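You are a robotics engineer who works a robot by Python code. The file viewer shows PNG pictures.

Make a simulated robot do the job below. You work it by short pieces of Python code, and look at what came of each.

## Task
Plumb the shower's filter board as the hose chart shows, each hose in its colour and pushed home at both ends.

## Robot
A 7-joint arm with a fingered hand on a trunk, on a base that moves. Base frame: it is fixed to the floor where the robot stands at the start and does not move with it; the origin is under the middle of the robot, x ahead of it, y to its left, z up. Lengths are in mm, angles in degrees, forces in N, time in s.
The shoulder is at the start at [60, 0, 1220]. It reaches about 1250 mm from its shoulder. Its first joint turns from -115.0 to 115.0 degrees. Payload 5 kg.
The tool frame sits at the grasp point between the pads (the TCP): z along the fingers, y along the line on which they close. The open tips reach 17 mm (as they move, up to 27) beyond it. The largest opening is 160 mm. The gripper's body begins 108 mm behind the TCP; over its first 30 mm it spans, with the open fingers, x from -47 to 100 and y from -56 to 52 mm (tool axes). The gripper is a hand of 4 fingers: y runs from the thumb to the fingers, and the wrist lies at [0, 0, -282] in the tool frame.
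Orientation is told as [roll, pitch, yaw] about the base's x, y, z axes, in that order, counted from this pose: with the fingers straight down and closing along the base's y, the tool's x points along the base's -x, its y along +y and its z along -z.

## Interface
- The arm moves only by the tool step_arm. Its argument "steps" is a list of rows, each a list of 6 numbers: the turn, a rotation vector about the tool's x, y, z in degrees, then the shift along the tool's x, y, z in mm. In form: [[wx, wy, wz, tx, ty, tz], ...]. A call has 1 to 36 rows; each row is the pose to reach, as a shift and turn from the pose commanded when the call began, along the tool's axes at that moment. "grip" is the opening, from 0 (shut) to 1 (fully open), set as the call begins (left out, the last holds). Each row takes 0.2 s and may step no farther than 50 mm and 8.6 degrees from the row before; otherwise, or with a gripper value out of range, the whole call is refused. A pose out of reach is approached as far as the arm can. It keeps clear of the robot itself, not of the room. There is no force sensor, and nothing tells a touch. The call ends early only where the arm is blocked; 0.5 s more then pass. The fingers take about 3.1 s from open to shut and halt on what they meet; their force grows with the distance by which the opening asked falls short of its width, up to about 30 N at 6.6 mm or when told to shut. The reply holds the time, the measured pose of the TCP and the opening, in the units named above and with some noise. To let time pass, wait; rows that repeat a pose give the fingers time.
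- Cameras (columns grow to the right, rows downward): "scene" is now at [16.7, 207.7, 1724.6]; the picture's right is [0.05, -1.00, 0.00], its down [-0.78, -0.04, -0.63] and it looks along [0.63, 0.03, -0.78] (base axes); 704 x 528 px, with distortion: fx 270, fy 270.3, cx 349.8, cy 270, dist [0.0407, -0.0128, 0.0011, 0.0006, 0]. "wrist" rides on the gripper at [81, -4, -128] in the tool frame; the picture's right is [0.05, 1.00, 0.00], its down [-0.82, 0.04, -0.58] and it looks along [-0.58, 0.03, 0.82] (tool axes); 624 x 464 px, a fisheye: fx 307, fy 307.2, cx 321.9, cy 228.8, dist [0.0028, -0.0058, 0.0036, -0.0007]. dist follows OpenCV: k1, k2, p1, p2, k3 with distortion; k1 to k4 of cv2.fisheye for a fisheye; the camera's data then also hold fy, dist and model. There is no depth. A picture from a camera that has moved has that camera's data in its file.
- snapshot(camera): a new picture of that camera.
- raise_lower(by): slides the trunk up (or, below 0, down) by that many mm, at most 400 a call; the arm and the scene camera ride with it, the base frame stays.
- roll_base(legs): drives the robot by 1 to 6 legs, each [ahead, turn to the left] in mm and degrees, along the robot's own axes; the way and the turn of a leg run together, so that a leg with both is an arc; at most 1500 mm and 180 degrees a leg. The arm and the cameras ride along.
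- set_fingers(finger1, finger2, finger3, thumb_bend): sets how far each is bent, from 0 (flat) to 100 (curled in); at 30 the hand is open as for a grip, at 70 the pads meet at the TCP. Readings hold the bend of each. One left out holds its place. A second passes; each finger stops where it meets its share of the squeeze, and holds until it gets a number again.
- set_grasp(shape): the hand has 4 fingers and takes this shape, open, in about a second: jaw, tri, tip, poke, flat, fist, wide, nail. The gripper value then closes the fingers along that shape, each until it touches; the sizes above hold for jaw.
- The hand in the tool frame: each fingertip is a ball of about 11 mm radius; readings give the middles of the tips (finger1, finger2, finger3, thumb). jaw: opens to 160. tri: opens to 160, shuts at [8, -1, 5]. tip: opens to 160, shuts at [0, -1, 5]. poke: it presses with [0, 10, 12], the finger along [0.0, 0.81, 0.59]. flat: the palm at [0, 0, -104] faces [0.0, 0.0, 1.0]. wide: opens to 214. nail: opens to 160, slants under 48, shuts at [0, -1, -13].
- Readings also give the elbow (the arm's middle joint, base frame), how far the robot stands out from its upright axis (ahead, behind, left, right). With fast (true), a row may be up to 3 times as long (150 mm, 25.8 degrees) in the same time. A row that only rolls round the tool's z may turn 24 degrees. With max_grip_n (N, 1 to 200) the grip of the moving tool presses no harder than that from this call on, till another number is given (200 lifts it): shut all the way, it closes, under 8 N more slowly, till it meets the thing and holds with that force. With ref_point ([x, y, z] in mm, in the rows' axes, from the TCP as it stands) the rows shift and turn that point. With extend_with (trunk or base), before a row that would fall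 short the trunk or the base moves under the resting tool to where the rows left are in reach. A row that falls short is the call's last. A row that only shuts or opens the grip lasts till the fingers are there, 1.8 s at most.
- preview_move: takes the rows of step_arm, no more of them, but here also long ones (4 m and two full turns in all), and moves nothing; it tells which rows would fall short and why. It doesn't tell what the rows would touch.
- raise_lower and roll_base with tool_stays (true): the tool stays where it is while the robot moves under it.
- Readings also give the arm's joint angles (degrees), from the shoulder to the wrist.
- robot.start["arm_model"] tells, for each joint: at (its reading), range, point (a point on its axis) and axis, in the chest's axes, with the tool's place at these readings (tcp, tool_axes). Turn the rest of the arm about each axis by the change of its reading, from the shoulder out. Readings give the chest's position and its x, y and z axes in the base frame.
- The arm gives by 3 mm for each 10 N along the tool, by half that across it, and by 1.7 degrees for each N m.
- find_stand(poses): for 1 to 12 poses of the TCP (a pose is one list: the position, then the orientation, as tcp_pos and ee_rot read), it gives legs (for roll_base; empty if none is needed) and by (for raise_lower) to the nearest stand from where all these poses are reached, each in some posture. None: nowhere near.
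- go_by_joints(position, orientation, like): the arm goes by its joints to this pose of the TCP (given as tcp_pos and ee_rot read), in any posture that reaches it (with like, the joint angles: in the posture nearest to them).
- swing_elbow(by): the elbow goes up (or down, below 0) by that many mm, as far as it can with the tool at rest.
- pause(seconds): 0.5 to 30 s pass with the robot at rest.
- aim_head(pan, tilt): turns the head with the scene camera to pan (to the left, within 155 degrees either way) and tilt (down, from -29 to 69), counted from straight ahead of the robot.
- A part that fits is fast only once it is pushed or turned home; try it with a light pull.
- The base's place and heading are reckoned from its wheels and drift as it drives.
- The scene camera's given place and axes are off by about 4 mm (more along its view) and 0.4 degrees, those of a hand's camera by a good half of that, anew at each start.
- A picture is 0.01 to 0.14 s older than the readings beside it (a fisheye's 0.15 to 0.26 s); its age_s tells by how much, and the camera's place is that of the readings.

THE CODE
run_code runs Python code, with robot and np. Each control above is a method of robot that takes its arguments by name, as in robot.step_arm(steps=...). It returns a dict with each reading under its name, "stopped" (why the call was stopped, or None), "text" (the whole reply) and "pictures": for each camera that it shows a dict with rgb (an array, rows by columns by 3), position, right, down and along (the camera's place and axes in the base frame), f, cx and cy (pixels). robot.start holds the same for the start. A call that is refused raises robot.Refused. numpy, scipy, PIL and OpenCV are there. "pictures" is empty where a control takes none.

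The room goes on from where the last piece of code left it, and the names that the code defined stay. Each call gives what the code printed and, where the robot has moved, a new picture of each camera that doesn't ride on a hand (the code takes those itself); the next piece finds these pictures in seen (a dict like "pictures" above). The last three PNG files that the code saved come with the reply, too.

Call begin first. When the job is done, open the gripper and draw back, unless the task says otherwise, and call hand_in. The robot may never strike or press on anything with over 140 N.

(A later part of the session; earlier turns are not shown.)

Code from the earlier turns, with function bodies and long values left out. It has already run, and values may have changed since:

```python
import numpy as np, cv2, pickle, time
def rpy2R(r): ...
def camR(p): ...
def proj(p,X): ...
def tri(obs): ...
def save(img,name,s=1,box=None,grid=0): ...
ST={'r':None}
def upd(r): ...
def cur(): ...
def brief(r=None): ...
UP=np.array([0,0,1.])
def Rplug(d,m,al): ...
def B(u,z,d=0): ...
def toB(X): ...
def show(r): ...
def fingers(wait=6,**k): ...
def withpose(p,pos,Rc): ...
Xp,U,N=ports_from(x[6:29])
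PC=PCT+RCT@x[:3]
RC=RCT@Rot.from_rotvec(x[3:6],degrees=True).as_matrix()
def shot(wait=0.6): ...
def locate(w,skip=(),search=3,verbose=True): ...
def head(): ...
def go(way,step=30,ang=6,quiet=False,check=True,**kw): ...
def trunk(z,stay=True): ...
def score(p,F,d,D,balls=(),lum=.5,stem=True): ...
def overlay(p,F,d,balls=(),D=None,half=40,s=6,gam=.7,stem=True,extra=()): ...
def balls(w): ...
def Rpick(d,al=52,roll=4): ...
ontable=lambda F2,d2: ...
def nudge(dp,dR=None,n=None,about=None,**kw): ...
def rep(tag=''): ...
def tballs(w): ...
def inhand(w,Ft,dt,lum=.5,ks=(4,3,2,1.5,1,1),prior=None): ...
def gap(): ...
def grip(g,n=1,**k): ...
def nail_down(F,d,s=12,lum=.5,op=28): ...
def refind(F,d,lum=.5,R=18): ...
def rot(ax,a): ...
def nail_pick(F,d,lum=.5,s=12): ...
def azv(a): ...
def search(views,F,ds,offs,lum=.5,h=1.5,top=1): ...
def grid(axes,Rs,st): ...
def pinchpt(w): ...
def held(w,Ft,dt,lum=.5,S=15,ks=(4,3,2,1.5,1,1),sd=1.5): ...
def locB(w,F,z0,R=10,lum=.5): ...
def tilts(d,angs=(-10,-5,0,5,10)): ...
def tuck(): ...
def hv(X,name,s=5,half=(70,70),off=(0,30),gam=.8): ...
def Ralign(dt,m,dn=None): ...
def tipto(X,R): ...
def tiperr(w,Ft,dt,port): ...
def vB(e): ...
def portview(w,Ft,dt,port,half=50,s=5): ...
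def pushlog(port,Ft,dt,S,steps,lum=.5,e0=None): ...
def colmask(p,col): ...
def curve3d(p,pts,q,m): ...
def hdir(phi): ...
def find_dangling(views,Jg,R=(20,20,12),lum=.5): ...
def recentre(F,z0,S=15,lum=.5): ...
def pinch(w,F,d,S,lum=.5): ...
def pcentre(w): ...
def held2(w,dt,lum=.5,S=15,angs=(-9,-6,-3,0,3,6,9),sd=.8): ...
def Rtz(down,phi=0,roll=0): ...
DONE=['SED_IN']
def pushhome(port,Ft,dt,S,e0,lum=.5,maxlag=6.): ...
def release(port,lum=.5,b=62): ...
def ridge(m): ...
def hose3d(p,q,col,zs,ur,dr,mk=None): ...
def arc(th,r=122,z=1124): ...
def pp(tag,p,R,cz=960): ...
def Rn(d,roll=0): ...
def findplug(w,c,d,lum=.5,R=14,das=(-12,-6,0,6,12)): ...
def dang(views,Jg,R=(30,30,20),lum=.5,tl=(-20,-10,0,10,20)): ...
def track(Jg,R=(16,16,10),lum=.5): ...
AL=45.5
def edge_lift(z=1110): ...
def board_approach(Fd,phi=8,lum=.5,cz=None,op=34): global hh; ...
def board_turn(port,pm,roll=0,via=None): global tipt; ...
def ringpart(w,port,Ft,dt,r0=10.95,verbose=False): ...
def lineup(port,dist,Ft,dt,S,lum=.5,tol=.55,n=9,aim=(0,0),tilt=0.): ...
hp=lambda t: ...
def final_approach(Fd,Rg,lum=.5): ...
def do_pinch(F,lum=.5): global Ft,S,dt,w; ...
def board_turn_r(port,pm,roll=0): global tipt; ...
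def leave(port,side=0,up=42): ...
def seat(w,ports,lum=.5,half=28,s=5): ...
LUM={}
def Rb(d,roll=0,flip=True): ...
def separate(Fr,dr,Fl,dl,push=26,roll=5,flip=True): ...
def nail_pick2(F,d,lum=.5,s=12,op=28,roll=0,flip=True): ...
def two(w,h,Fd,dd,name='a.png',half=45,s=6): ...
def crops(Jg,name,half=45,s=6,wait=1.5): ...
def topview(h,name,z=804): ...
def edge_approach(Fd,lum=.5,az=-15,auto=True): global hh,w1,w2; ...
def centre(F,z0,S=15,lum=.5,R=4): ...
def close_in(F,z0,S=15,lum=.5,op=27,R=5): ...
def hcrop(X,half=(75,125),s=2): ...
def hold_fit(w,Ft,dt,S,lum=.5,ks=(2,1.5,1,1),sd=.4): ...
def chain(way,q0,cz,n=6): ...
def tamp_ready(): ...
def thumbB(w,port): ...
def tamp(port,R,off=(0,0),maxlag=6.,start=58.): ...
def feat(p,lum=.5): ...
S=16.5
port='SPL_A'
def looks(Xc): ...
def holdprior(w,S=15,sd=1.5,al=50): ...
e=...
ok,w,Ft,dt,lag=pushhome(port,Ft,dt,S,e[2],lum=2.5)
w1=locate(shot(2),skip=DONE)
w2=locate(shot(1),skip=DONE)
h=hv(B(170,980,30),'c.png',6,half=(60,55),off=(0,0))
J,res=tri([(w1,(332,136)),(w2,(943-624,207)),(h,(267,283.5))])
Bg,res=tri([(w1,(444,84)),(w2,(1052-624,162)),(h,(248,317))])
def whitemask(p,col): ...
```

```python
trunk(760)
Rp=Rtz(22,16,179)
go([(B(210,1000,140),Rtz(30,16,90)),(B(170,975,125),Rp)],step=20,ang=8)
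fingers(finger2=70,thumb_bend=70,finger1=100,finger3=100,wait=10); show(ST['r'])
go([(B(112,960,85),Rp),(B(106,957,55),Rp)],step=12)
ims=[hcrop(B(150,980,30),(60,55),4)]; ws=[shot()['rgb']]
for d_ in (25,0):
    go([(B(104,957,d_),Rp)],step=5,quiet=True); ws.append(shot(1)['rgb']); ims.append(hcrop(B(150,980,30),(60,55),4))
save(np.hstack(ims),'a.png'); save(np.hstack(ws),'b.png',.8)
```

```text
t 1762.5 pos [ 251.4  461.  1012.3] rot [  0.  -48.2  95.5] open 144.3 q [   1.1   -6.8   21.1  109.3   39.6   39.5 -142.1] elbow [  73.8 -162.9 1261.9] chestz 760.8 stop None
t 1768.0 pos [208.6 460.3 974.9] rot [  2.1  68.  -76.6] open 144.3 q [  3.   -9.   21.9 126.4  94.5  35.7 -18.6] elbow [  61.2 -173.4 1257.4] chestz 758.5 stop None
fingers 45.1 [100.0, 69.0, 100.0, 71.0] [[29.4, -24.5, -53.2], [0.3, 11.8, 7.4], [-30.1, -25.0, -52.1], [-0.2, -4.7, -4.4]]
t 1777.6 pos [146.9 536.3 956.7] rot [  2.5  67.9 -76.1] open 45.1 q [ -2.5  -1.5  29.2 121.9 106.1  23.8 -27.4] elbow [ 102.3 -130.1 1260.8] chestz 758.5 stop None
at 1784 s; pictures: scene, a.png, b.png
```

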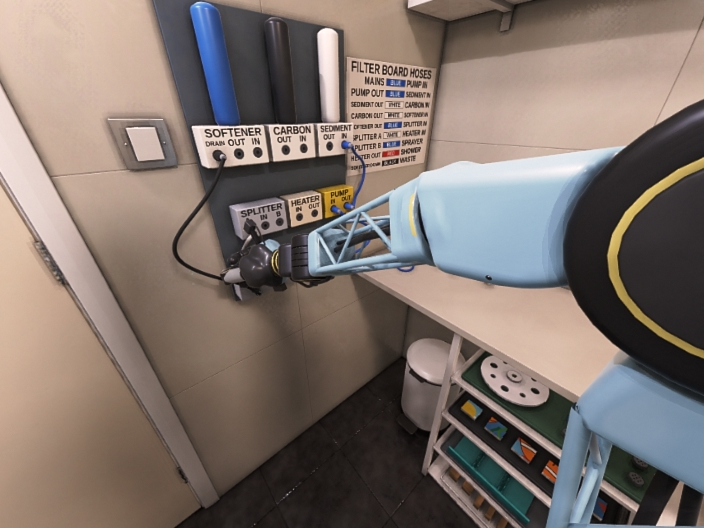

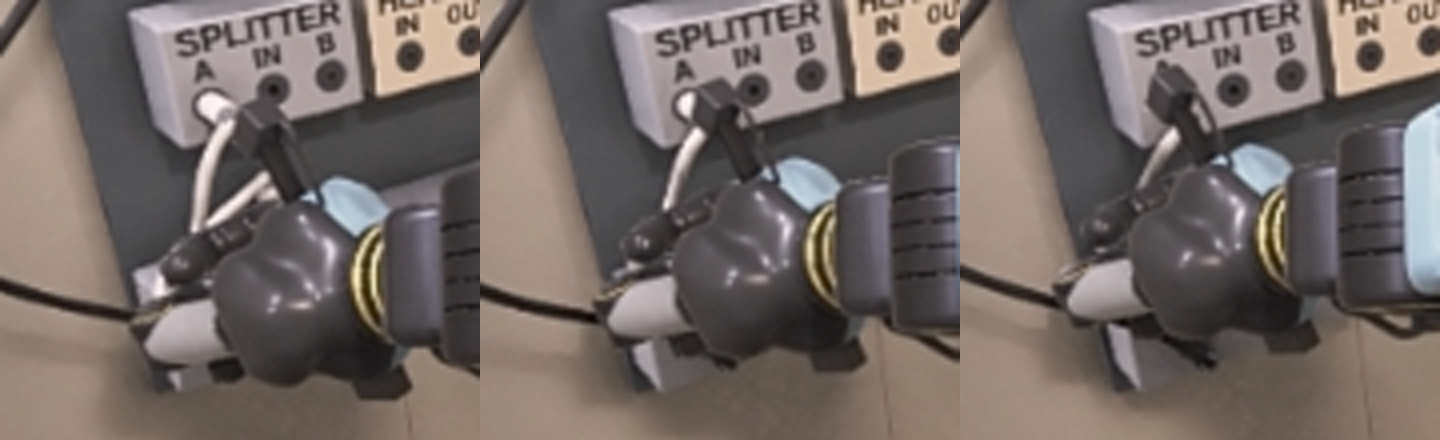

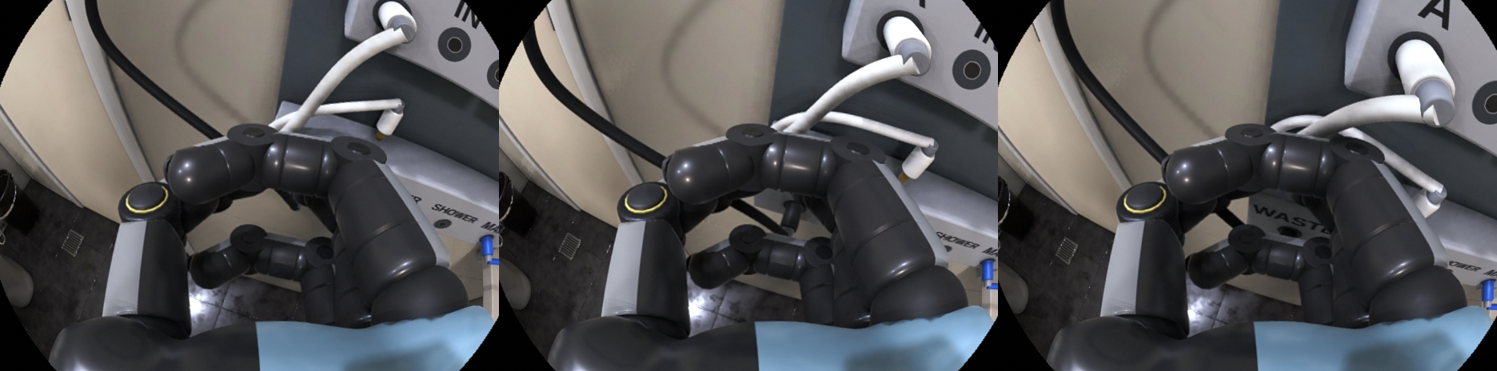

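```python
go([(B(110,957,-14),Rp)],step=4,quiet=True); wa=shot(2)
go([(B(104,960,50),Rp),(B(120,975,110),Rp)],step=8,quiet=True)
fingers(finger1=0,finger2=55,thumb_bend=55)
w1=locate(shot(1),skip=DONE)
hh=hdir(8); Rg=Rplug(-UP,-hh,AL)
go([(B(205,1000,120),Rg)],step=15); w2=locate(shot(1),skip=DONE)
save(np.hstack([wa['rgb'],w1['rgb']]),'b.png',1.1,grid=50); save(w2['rgb'],'a.png',1.4,grid=50); h=hv(B(170,980,30),'c.png',6,half=(60,55),off=(0,0))
```

```text
ports 2 corr [-1.01 -0.   -0.29 -0.01  0.01  0.02] res 0.024
t 1799.6 pos [ 241.   463.8 1000.7] rot [  0.   45.3 -86.5] open 157.9 q [ 10.3  -7.   31.8 108.8  35.   39.7  44.6] elbow [  68.6 -156.2 1257.9] chestz 758.5 stop None
ports 3 corr [ 0.03 -0.52 -1.24 -0.12 -0.03  0.03] res 0.037
at 1801 s; pictures: scene, b.png, a.png, c.png
```

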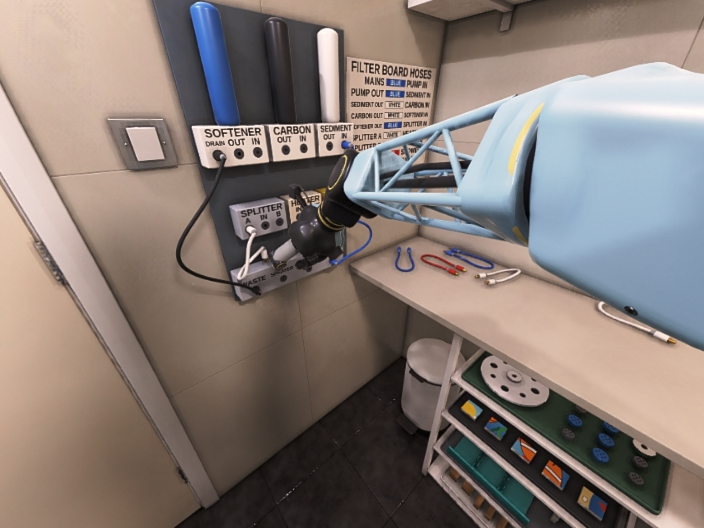

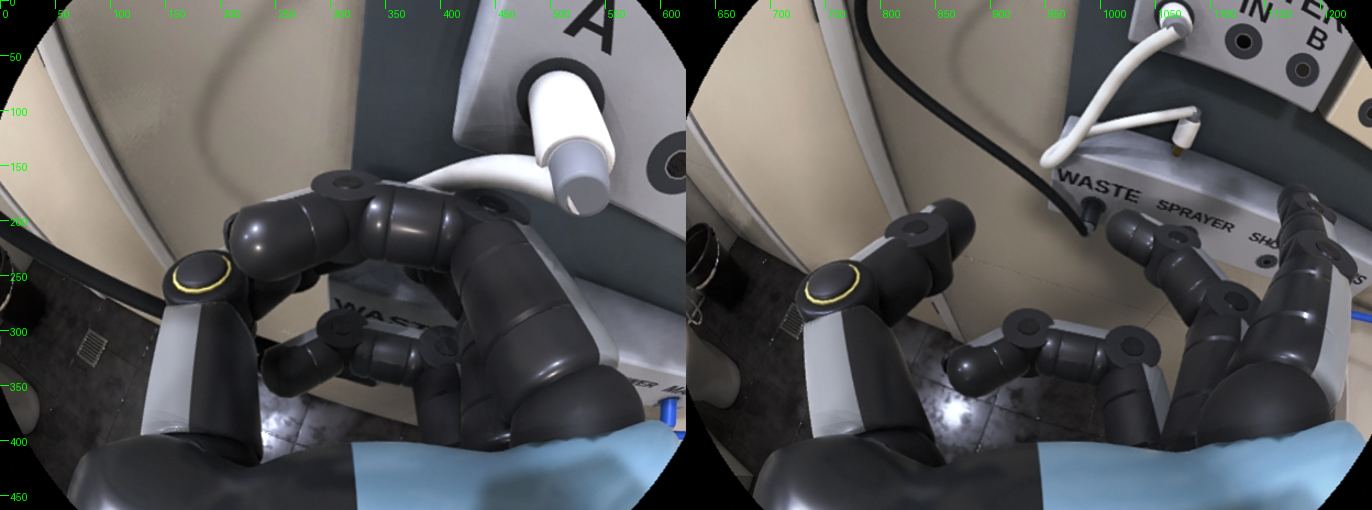

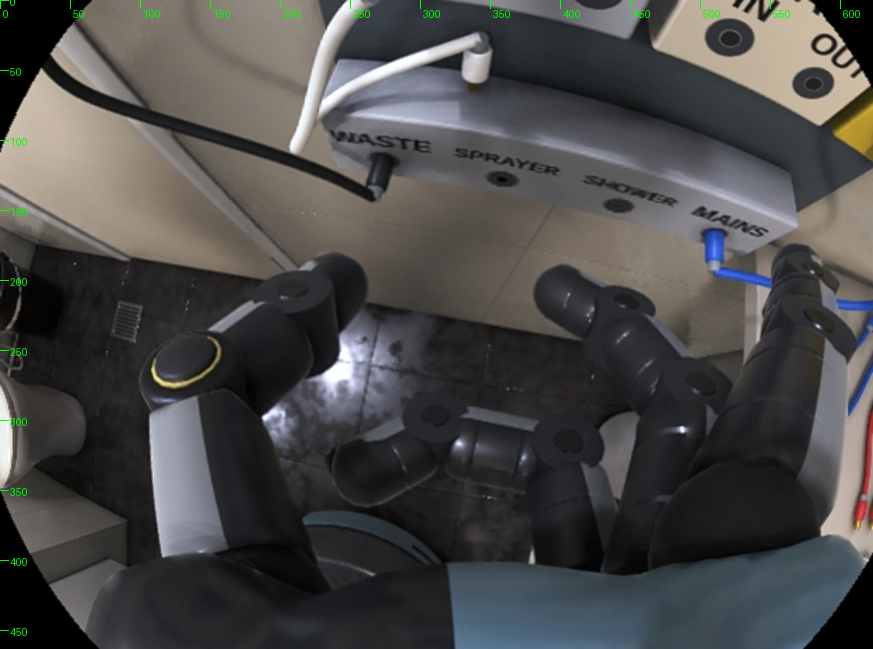

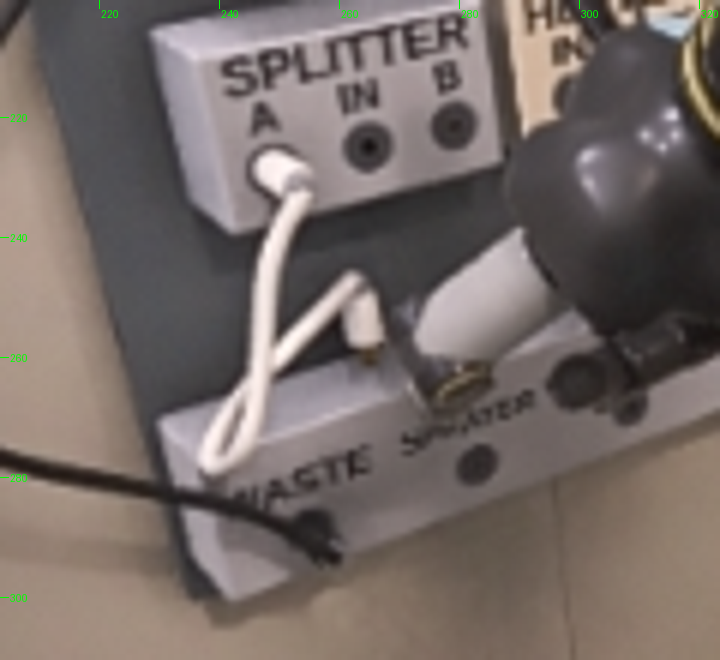

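```python
hose3d(w1,h,'white',range(950,1040,12),(80,160),(0,80),mk=whitemask)
J,res=tri([(w1,(1088-624,102)),(w2,(344,28)),(h,(263,246))]); print('joint',toB(J),res)
fingers(finger2=60,thumb_bend=60,finger1=0)
go([(B(140,985,120),Rp),(B(116,972,80),Rp)],step=15,quiet=True)
w=locate(shot(),skip=DONE); save(w['rgb'],'a.png',1.3)
```

```text
950 [(5.9, 100, 34), (2.6, 111, 2)]
962 [(6.4, 105, 50), (5.9, 132, 0)]
974 [(6.6, 139, 9), (6.2, 149, 1), (5.1, 107, 61)]
986 [(6.3, 159, 10), (3.4, 118, 47), (2.9, 109, 67)]
998 [(6.8, 158, 29), (5.3, 124, 38), (4.5, 121, 57)]
1010 [(6.6, 159, 47), (6.6, 153, 52), (5.0, 127, 43)]
1022 [(6.3, 156, 68), (6.2, 151, 72), (5.0, 133, 29)]
1034 [(4.8, 136, 45), (4.7, 139, 33), (3.1, 134, 1)]
joint [193.99 979.   -31.01] [1.4  0.64 0.54]
ports 2 corr [-1.09 -0.19 -1.37 -0.03  0.02  0.02] res 0.024
at 1805 s; pictures: scene, a.png
```

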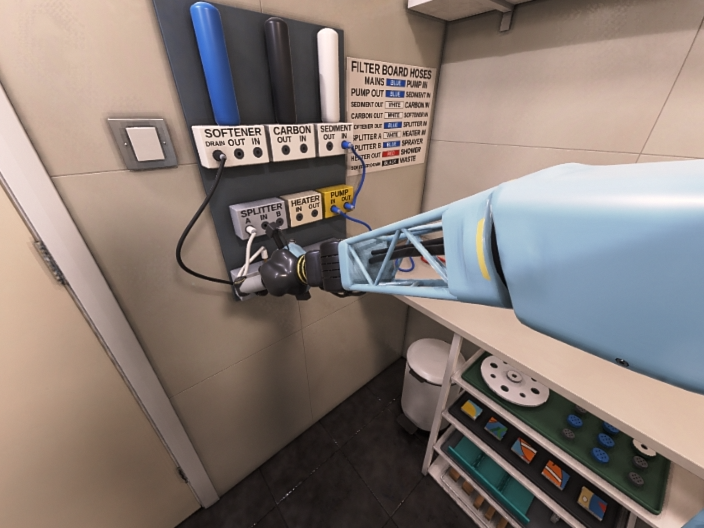

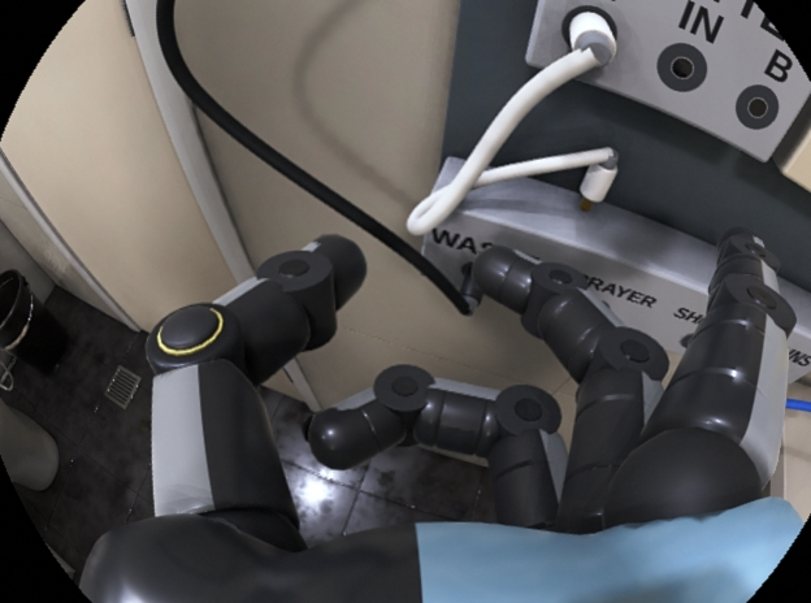

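```python
go([(B(110,973,28),Rp)],step=10,quiet=True)
fingers(finger2=70,thumb_bend=70); show(ST['r']); ws=[shot()['rgb']]; ims=[]
go([(B(112,980,60),Rp),(B(118,992,84),Rp)],step=5,quiet=True)
w=locate(shot(3),skip=DONE); ws.append(w['rgb']); save(np.hstack(ws),'b.png',1.1,grid=50)
h=hv(B(170,980,30),'c.png',6,half=(60,55),off=(0,0))
```

```text
fingers 128.3 [1.0, 70.0, 100.0, 70.0] [[30.2, 125.5, -15.9], [-0.7, 11.3, 6.0], [-30.1, -25.0, -52.1], [0.6, -13.8, 3.4]]
ports 2 corr [-0.93 -0.67 -1.21 -0.03  0.03 -0.  ] res 0.045
at 1816 s; pictures: scene, b.png, c.png
```

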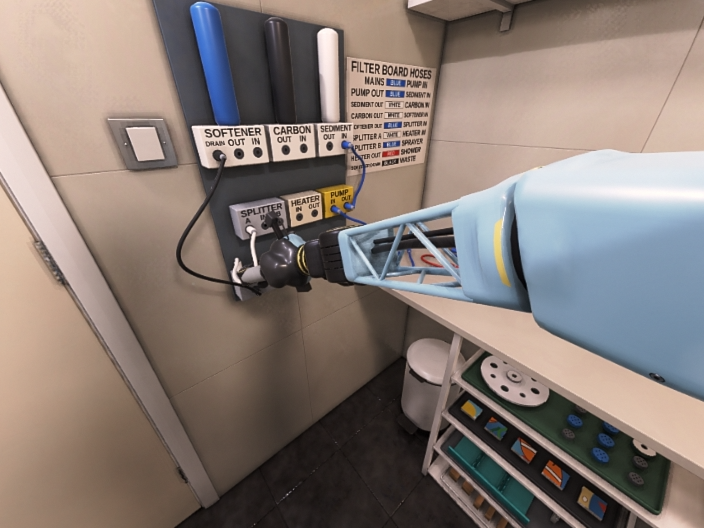

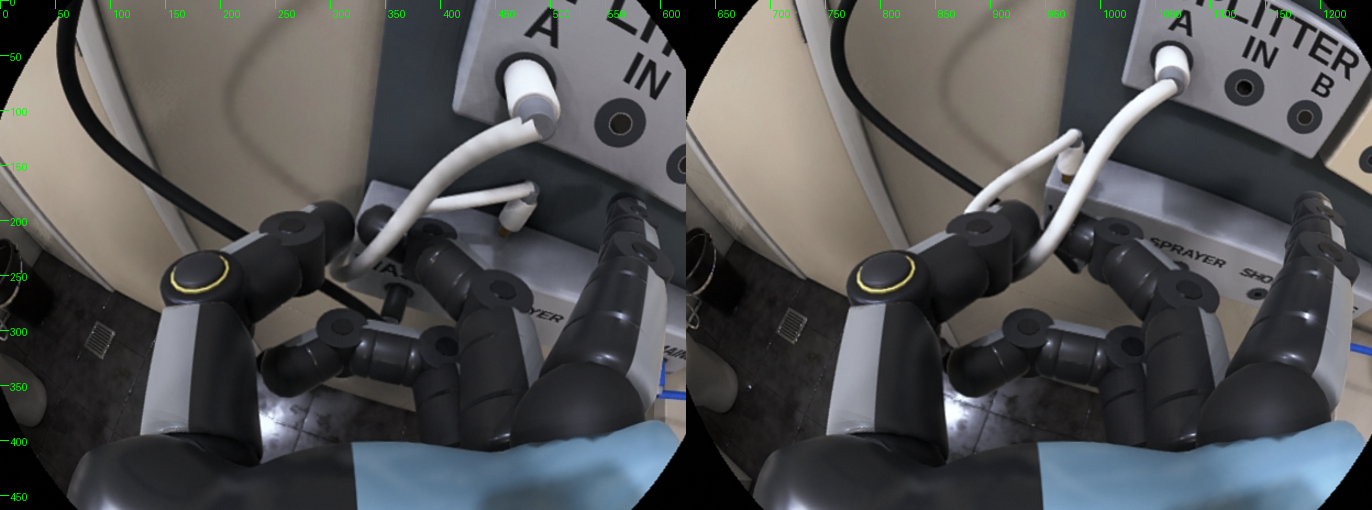

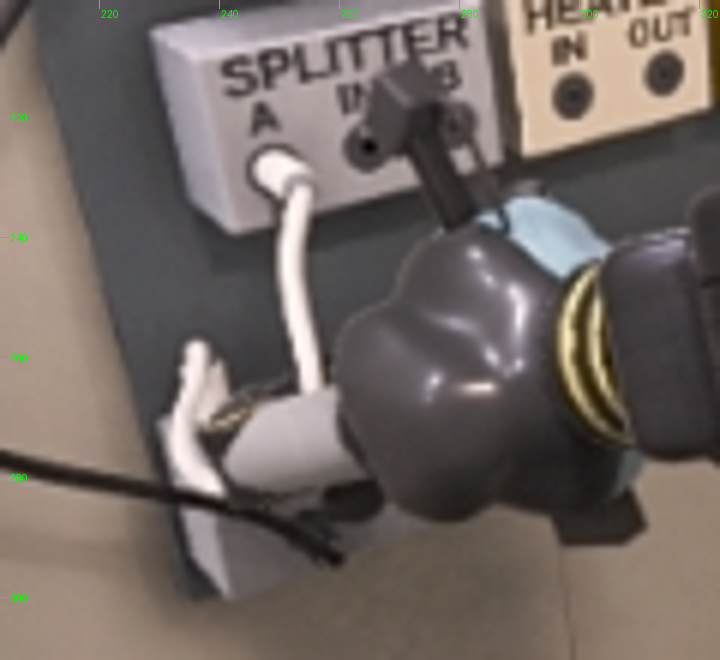

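```python
ws=[]; ims=[]
for way in ([(150,990,85),(175,988,72)],[(200,985,45),(210,985,22)]):
    go([(B(*p_),Rp) for p_ in way],step=5,quiet=True); w=shot(2); ws.append(w['rgb']); ims.append(hcrop(B(150,980,30),(60,55),5))
save(np.hstack(ws),'b.png',1.1,grid=50); save(np.hstack(ims),'a.png')
```

```text
!! short None 7.2 4.1
clock: 1824.3
tcp_pos: [252.3, 553.3, 985.2]
ee_rot: [3.2, 69.1, -79.2]
opening: 129.5
shape: fingers
bend: [1.0, 70.0, 100.0, 70.0]
fingertips: [[29.9, 125.4, -16.1], [-0.7, 11.3, 6.0], [-30.1, -25.0, -52.1], [-0.6, -14.6, 4.6]]
joint angles: [-2.7, 2.1, 20.3, 115.0, 95.8, 27.1, -19.8]
elbow: [128.6, -107.4, 1255.6]
joints allow a turn about the tool's z of: [190.0, -150.0]
trunk travel left (dow
t 1824.3 pos [252.3 553.3 985.2] rot [  3.2  69.1 -79.2] open 129.5 q [ -2.7   2.1  20.3 115.   95.8  27.1 -19.8] elbow [ 128.6 -107.4 1255.6] chestz 758.5 stop None
Traceback (most recent call last):
  File "code199", line 3, in <module>
    go([(B(*p_),Rp) for p_ in way],step=5,quiet=True); w=shot(2); ws.append(w['rgb']); ims.append(hcrop(B(150,980,30),(60,55),5))
    ~~^^^^^^^^^^^^^^^^^^^^^^^^^^^^^^^^^^^^^^^^^^^^^^^
Short: fell short
at 1824 s; pictures: scene
```

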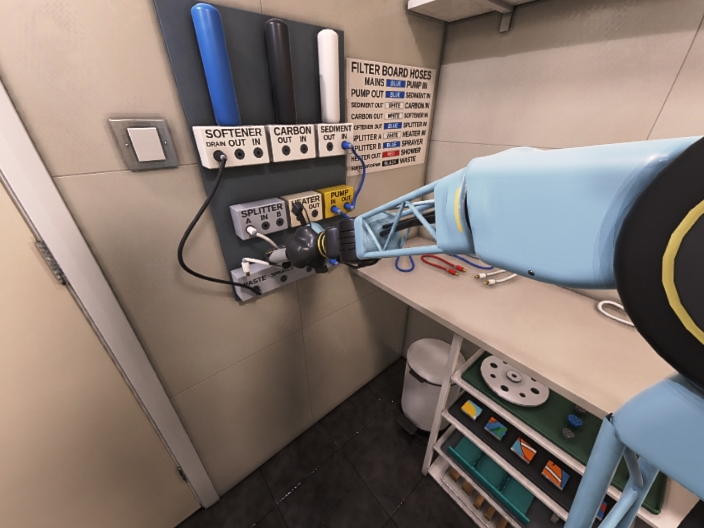

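```python
t_=np.array(ST['r']['fingertips'])@cur()[1].T+cur()[0]; print(toB(t_))
nudge(-N*22,n=3); brief()
w=locate(shot(1.5),skip=DONE); ws.append(w['rgb']); save(np.hstack(ws),'b.png',1.1,grid=50); h=hv(B(170,980,30),'c.png',6,half=(60,55),off=(0,0))
```

```text
[[ 330.17 1021.36    6.22]
 [ 217.36  982.63   21.  ]
 [ 195.93  975.14   92.01]
 [ 192.33  982.71   27.8 ]]
t 1829.1 pos [255.  540.  986.3] rot [  2.8  68.3 -76.1] open 120.9 q [ -1.3   1.6  19.  114.9  89.9  32.4 -16.3] elbow [ 128.3 -110.6 1257.2] chestz 760.2 stop None
ports 4 corr [-1.2  -0.61 -0.69 -0.06 -0.03 -0.01] res 0.084
at 1831 s; pictures: scene, b.png, c.png
```

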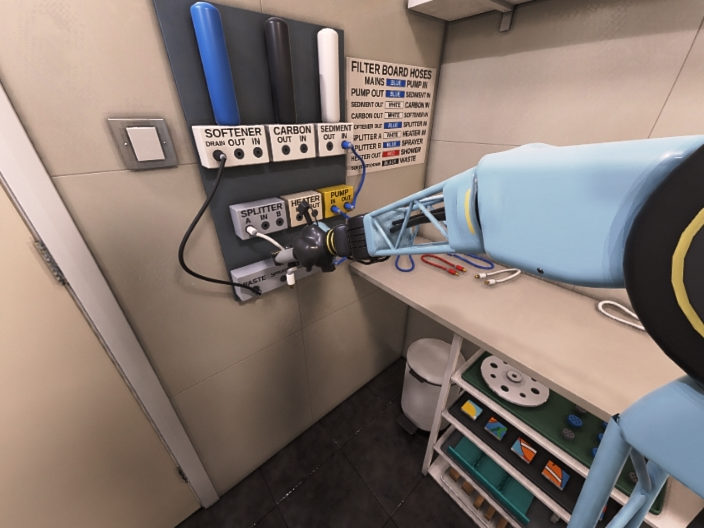

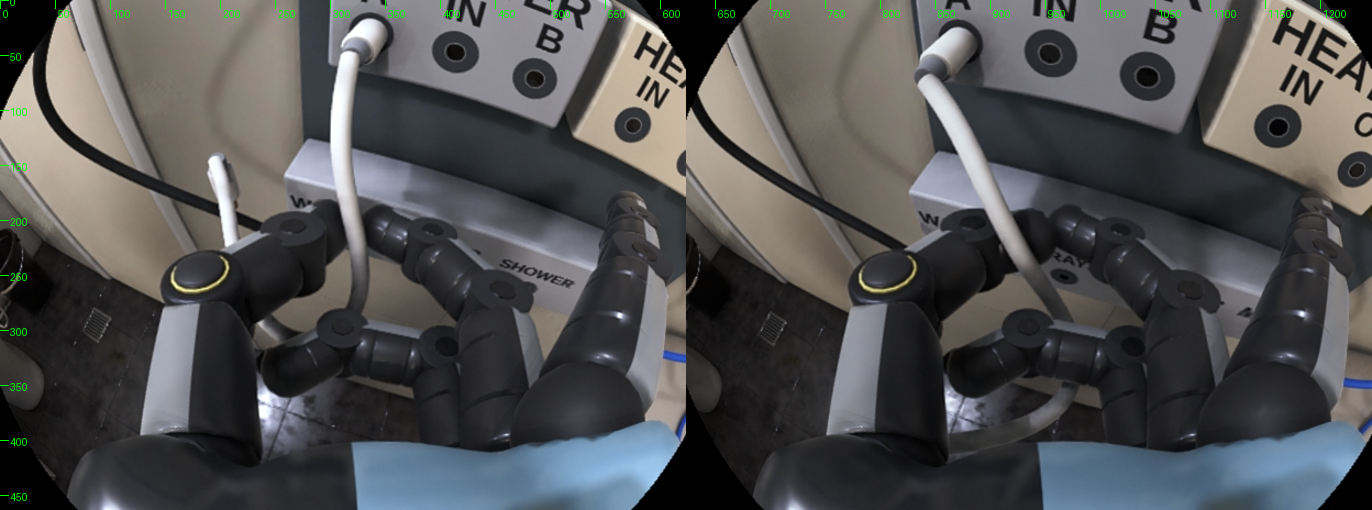

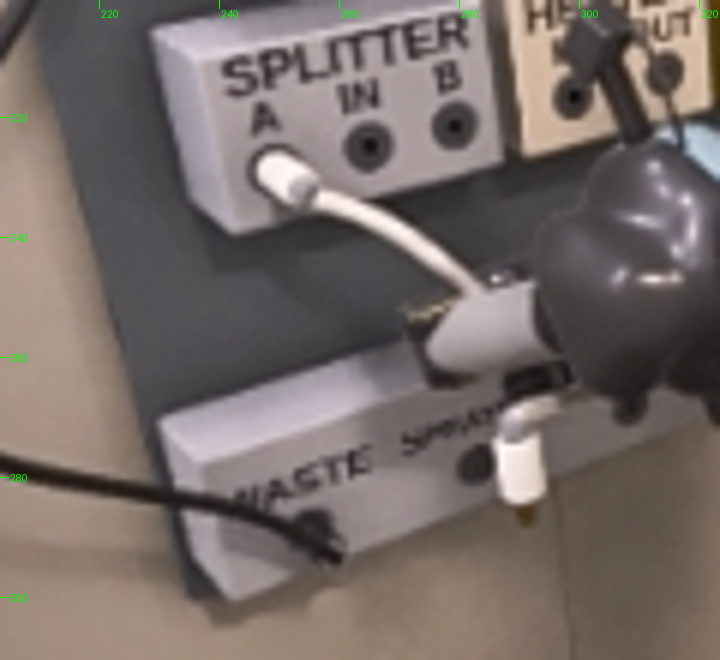

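```python
fingers(finger2=56,thumb_bend=52)
go([(B(208,1005,70),Rp),(B(215,1030,125),Rtz(35,14,179))],step=7,quiet=True)
upd(robot.pause(seconds=3))
w1=locate(shot(1),skip=DONE); h=hv(B(170,980,30),'c.png',6,half=(60,55),off=(0,0)); save(w1['rgb'],'a.png',1.4,grid=50)
```

```text
ports 4 corr [-0.24 -0.16 -0.86 -0.02  0.04 -0.  ] res 0.017
at 1842 s; pictures: scene, c.png, a.png
```

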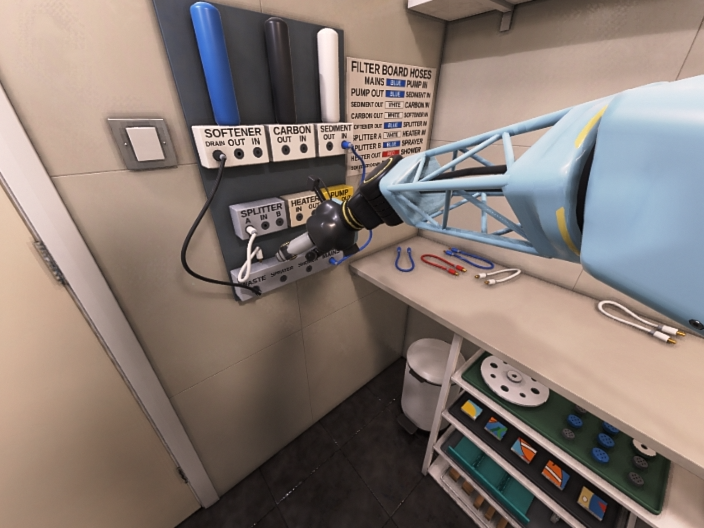

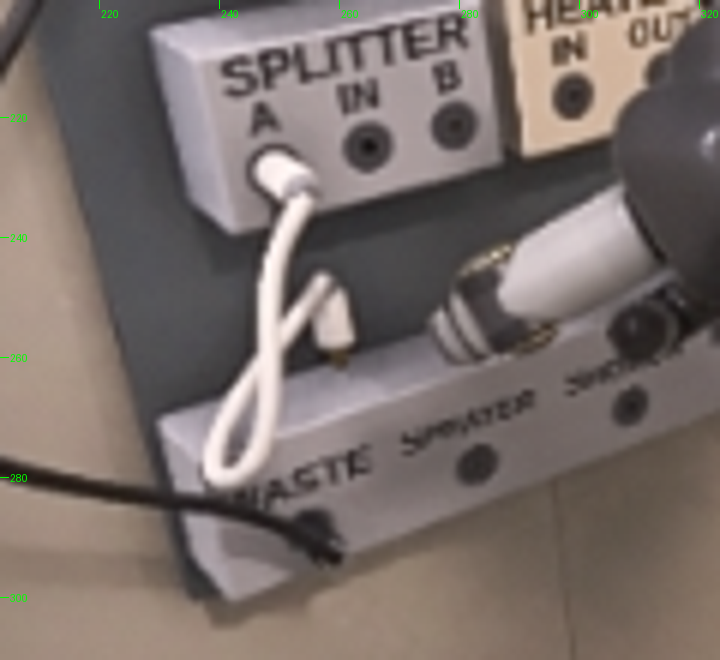

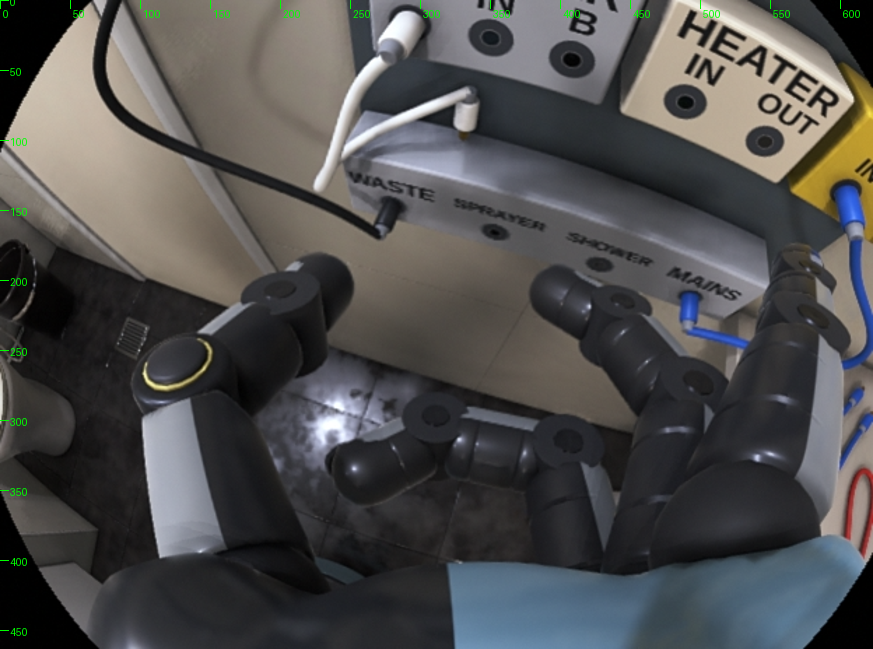

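```python
R_old=rpy2R([-0.6,-43.2,86.2]); p_old=B(160,1100,66)
wo=withpose(w1,p_old+R_old@PC,R_old@RC); ho=withpose(h,h['position']+UP*(881-760.2),camR(h))
c=proj(ho,B(170,1020,80)).astype(int)-np.array([78,70])
for nm,a,b in (('bulge',(437,583),(207,366)),('joint',(296,648),(272,262)),('nose',(245,660),(300,232)),('hinge',(318,745),(270,180))):
    X,res=tri([(wo,(a[0]/.975,(a[1]-546)/.975)),(ho,c+np.array(b)/3.9)]); print(nm,toB(X).round(0),res)
J,res=tri([(w1,(337,65)),(h,(258,246.5))]); print('joint now',toB(J),res)
print(ST['r']['text'][:900])
```

```text
bulge [ 91. 994.  94.] [1.67 0.43]
joint [177. 991.   4.] [4.02 1.17]
nose [241. 945. -90.] [2.84 1.01]
hinge [ 158. 1098.   80.] [4.38 0.82]
joint now [183.48 978.25 -41.31] [0.25 0.09]
clock: 1841.5
tcp_pos: [252.8, 454.9, 1028.1]
ee_rot: [1.5, 55.2, -78.6]
opening: 163.6
shape: fingers
bend: [0.0, 56.0, 100.0, 52.0]
fingertips: [[30.0, 126.5, -16.4], [0.3, 38.4, 6.6], [-29.8, -25.6, -52.3], [0.8, -48.8, 4.0]]
joint angles: [2.9, -8.4, 18.9, 112.0, 55.4, 40.9, 19.4]
elbow: [67.3, -170.7, 1258.9]
trunk travel left (down, up): [-114.0, 876.0]
robot x, y, heading: [59.1, -203.4, 45.3]
stands out: [725.0, 310.0, 378.0, 350.0]
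chest position: [58.3, -202.8, 760.1]
chest axes: [[0.7048, 0.7094, 0.0], [-0.7094, 0.7048, -0.0001], [-0.0001, 0.0001, 1.0]]
head pan, tilt: [0.1, 30.0]
at 1842 s; pictures: none, as the robot has not moved
```

```python
import inspect, time
names=[n for n,v in globals().items() if callable(v) and not n.startswith('_') and getattr(v,'__module__',None) in (None,'__main__','builtins') or (inspect.isfunction(v))]
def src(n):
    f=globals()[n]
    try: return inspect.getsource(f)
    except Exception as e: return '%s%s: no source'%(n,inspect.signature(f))
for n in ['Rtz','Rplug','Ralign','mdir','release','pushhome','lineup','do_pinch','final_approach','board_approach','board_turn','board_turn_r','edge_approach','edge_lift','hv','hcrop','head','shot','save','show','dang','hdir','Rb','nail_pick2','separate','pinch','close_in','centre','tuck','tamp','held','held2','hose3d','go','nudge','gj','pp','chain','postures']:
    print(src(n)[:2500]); 
w=shot(); h=head()
```

```text
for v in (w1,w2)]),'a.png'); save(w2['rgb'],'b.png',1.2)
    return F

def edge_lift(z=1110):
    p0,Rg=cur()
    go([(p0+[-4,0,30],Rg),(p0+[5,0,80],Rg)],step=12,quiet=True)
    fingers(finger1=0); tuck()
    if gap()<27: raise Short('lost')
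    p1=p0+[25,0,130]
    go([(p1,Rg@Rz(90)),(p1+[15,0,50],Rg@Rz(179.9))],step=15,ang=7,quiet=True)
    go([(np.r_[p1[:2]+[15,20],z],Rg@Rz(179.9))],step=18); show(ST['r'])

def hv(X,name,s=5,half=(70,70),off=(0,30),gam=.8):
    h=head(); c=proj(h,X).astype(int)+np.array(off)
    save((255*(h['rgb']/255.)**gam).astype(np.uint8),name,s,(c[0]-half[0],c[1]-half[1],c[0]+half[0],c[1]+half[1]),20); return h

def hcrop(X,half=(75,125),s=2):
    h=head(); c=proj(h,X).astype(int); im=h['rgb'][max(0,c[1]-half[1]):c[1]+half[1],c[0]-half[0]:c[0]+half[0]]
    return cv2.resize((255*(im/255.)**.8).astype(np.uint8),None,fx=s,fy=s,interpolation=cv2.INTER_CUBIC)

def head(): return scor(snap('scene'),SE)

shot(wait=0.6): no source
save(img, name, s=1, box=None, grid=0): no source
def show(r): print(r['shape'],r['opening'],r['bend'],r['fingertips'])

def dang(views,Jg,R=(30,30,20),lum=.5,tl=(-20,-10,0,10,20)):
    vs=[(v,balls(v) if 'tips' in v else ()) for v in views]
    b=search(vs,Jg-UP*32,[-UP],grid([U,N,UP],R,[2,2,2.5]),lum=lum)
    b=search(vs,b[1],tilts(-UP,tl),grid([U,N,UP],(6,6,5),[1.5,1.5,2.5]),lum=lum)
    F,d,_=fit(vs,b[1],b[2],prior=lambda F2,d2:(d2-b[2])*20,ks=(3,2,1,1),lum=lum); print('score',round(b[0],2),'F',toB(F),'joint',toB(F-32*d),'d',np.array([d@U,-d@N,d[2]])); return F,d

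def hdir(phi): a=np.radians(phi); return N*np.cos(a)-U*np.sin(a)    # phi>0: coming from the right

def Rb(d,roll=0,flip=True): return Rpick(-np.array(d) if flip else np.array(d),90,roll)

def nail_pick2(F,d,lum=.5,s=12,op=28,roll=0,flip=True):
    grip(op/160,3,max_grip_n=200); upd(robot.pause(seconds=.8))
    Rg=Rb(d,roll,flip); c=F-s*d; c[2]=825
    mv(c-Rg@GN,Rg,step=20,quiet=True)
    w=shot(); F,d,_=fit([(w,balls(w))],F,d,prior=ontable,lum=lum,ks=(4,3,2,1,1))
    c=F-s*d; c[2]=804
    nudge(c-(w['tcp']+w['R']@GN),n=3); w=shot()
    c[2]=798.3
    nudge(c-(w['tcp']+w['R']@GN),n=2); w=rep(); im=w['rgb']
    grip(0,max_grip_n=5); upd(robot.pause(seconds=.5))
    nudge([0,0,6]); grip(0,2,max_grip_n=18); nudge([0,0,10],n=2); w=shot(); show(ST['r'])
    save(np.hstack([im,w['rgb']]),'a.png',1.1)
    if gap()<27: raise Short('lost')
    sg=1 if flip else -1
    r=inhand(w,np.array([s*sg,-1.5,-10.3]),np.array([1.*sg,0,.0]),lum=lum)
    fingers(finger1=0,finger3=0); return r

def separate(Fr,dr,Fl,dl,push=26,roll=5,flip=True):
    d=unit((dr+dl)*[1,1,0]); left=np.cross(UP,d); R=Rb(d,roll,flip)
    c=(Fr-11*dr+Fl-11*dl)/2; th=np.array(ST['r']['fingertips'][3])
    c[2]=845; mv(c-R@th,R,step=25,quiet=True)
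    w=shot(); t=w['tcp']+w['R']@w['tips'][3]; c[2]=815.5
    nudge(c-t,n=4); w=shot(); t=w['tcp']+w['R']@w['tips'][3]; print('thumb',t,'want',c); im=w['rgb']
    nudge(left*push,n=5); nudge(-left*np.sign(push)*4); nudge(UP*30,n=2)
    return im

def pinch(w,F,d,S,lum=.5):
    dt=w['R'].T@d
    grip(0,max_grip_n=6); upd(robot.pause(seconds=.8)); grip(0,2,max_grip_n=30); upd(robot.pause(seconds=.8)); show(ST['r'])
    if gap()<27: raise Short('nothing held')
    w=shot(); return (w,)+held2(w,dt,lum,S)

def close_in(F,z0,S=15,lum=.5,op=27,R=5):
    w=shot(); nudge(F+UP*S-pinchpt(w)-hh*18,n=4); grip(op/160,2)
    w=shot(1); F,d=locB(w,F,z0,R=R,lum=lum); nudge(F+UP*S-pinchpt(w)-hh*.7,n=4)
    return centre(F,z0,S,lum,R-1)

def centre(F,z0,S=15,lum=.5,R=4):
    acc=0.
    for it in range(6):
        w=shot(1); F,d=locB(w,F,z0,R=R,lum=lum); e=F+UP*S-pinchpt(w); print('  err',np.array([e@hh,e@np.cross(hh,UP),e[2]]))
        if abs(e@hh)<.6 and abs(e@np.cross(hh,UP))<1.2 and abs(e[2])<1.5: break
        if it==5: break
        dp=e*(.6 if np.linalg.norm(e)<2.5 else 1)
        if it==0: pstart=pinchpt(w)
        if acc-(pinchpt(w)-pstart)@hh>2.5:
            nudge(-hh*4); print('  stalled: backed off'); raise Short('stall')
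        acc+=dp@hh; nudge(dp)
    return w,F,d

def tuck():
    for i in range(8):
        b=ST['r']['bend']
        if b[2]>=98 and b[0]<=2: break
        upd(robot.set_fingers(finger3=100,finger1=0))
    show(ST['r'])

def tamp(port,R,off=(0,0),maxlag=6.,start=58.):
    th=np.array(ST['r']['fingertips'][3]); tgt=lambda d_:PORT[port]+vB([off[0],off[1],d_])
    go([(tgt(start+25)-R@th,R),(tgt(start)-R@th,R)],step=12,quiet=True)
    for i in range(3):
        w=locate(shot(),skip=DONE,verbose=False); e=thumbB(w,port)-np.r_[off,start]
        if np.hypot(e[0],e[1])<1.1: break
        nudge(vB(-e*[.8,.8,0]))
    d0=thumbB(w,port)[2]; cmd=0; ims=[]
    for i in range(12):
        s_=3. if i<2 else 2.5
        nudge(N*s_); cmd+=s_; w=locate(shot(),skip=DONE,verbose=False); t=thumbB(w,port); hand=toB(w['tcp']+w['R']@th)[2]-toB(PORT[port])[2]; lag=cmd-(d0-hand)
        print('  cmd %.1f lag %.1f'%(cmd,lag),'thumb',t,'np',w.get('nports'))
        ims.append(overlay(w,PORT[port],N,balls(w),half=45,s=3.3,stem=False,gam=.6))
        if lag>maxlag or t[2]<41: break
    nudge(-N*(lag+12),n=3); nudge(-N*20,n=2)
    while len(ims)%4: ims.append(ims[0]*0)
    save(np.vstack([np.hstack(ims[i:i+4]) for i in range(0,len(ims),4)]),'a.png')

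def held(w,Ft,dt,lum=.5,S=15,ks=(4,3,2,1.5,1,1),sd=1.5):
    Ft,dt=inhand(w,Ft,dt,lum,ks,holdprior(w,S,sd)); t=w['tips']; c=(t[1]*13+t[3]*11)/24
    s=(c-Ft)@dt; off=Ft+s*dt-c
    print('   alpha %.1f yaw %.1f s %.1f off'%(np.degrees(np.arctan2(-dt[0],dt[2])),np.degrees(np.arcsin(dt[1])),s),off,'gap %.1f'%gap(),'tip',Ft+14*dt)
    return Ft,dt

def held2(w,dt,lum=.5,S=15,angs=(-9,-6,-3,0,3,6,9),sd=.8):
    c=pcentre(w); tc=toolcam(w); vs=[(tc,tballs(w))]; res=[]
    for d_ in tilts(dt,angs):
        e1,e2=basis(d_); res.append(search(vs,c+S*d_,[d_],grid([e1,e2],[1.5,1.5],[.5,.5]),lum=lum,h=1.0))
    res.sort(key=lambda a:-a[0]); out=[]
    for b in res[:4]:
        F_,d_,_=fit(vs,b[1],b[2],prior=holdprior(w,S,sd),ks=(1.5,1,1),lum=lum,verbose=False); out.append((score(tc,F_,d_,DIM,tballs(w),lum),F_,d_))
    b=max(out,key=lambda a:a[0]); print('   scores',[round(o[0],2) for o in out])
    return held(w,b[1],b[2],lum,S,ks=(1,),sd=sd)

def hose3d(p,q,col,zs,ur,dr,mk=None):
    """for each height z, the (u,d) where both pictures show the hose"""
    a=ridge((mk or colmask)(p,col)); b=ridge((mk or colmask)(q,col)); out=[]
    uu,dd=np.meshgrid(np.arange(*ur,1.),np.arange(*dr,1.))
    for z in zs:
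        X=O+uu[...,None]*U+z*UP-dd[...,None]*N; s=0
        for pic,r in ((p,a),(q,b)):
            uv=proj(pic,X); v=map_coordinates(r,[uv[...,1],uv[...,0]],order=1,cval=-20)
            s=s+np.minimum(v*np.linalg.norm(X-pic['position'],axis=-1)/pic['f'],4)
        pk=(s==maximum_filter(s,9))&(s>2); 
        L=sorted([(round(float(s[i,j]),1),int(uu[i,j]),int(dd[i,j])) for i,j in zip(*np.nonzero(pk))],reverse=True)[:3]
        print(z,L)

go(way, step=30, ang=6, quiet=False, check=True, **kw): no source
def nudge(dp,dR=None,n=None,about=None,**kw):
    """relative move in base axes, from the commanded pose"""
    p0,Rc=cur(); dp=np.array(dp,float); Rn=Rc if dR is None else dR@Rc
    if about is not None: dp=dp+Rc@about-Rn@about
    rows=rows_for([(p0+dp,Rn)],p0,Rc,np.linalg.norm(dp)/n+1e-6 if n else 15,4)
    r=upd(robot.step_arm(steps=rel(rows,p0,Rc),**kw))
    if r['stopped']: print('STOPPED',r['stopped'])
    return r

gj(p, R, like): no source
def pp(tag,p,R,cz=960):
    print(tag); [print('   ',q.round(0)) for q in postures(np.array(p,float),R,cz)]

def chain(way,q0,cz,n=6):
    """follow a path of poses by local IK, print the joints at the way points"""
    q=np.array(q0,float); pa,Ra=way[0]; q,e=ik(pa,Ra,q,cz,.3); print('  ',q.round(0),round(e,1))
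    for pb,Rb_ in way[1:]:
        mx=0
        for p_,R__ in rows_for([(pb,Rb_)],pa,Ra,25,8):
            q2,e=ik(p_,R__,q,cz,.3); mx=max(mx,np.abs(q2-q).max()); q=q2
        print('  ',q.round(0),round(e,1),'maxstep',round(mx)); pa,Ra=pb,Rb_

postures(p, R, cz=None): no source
at 1842 s; pictures: scene
```

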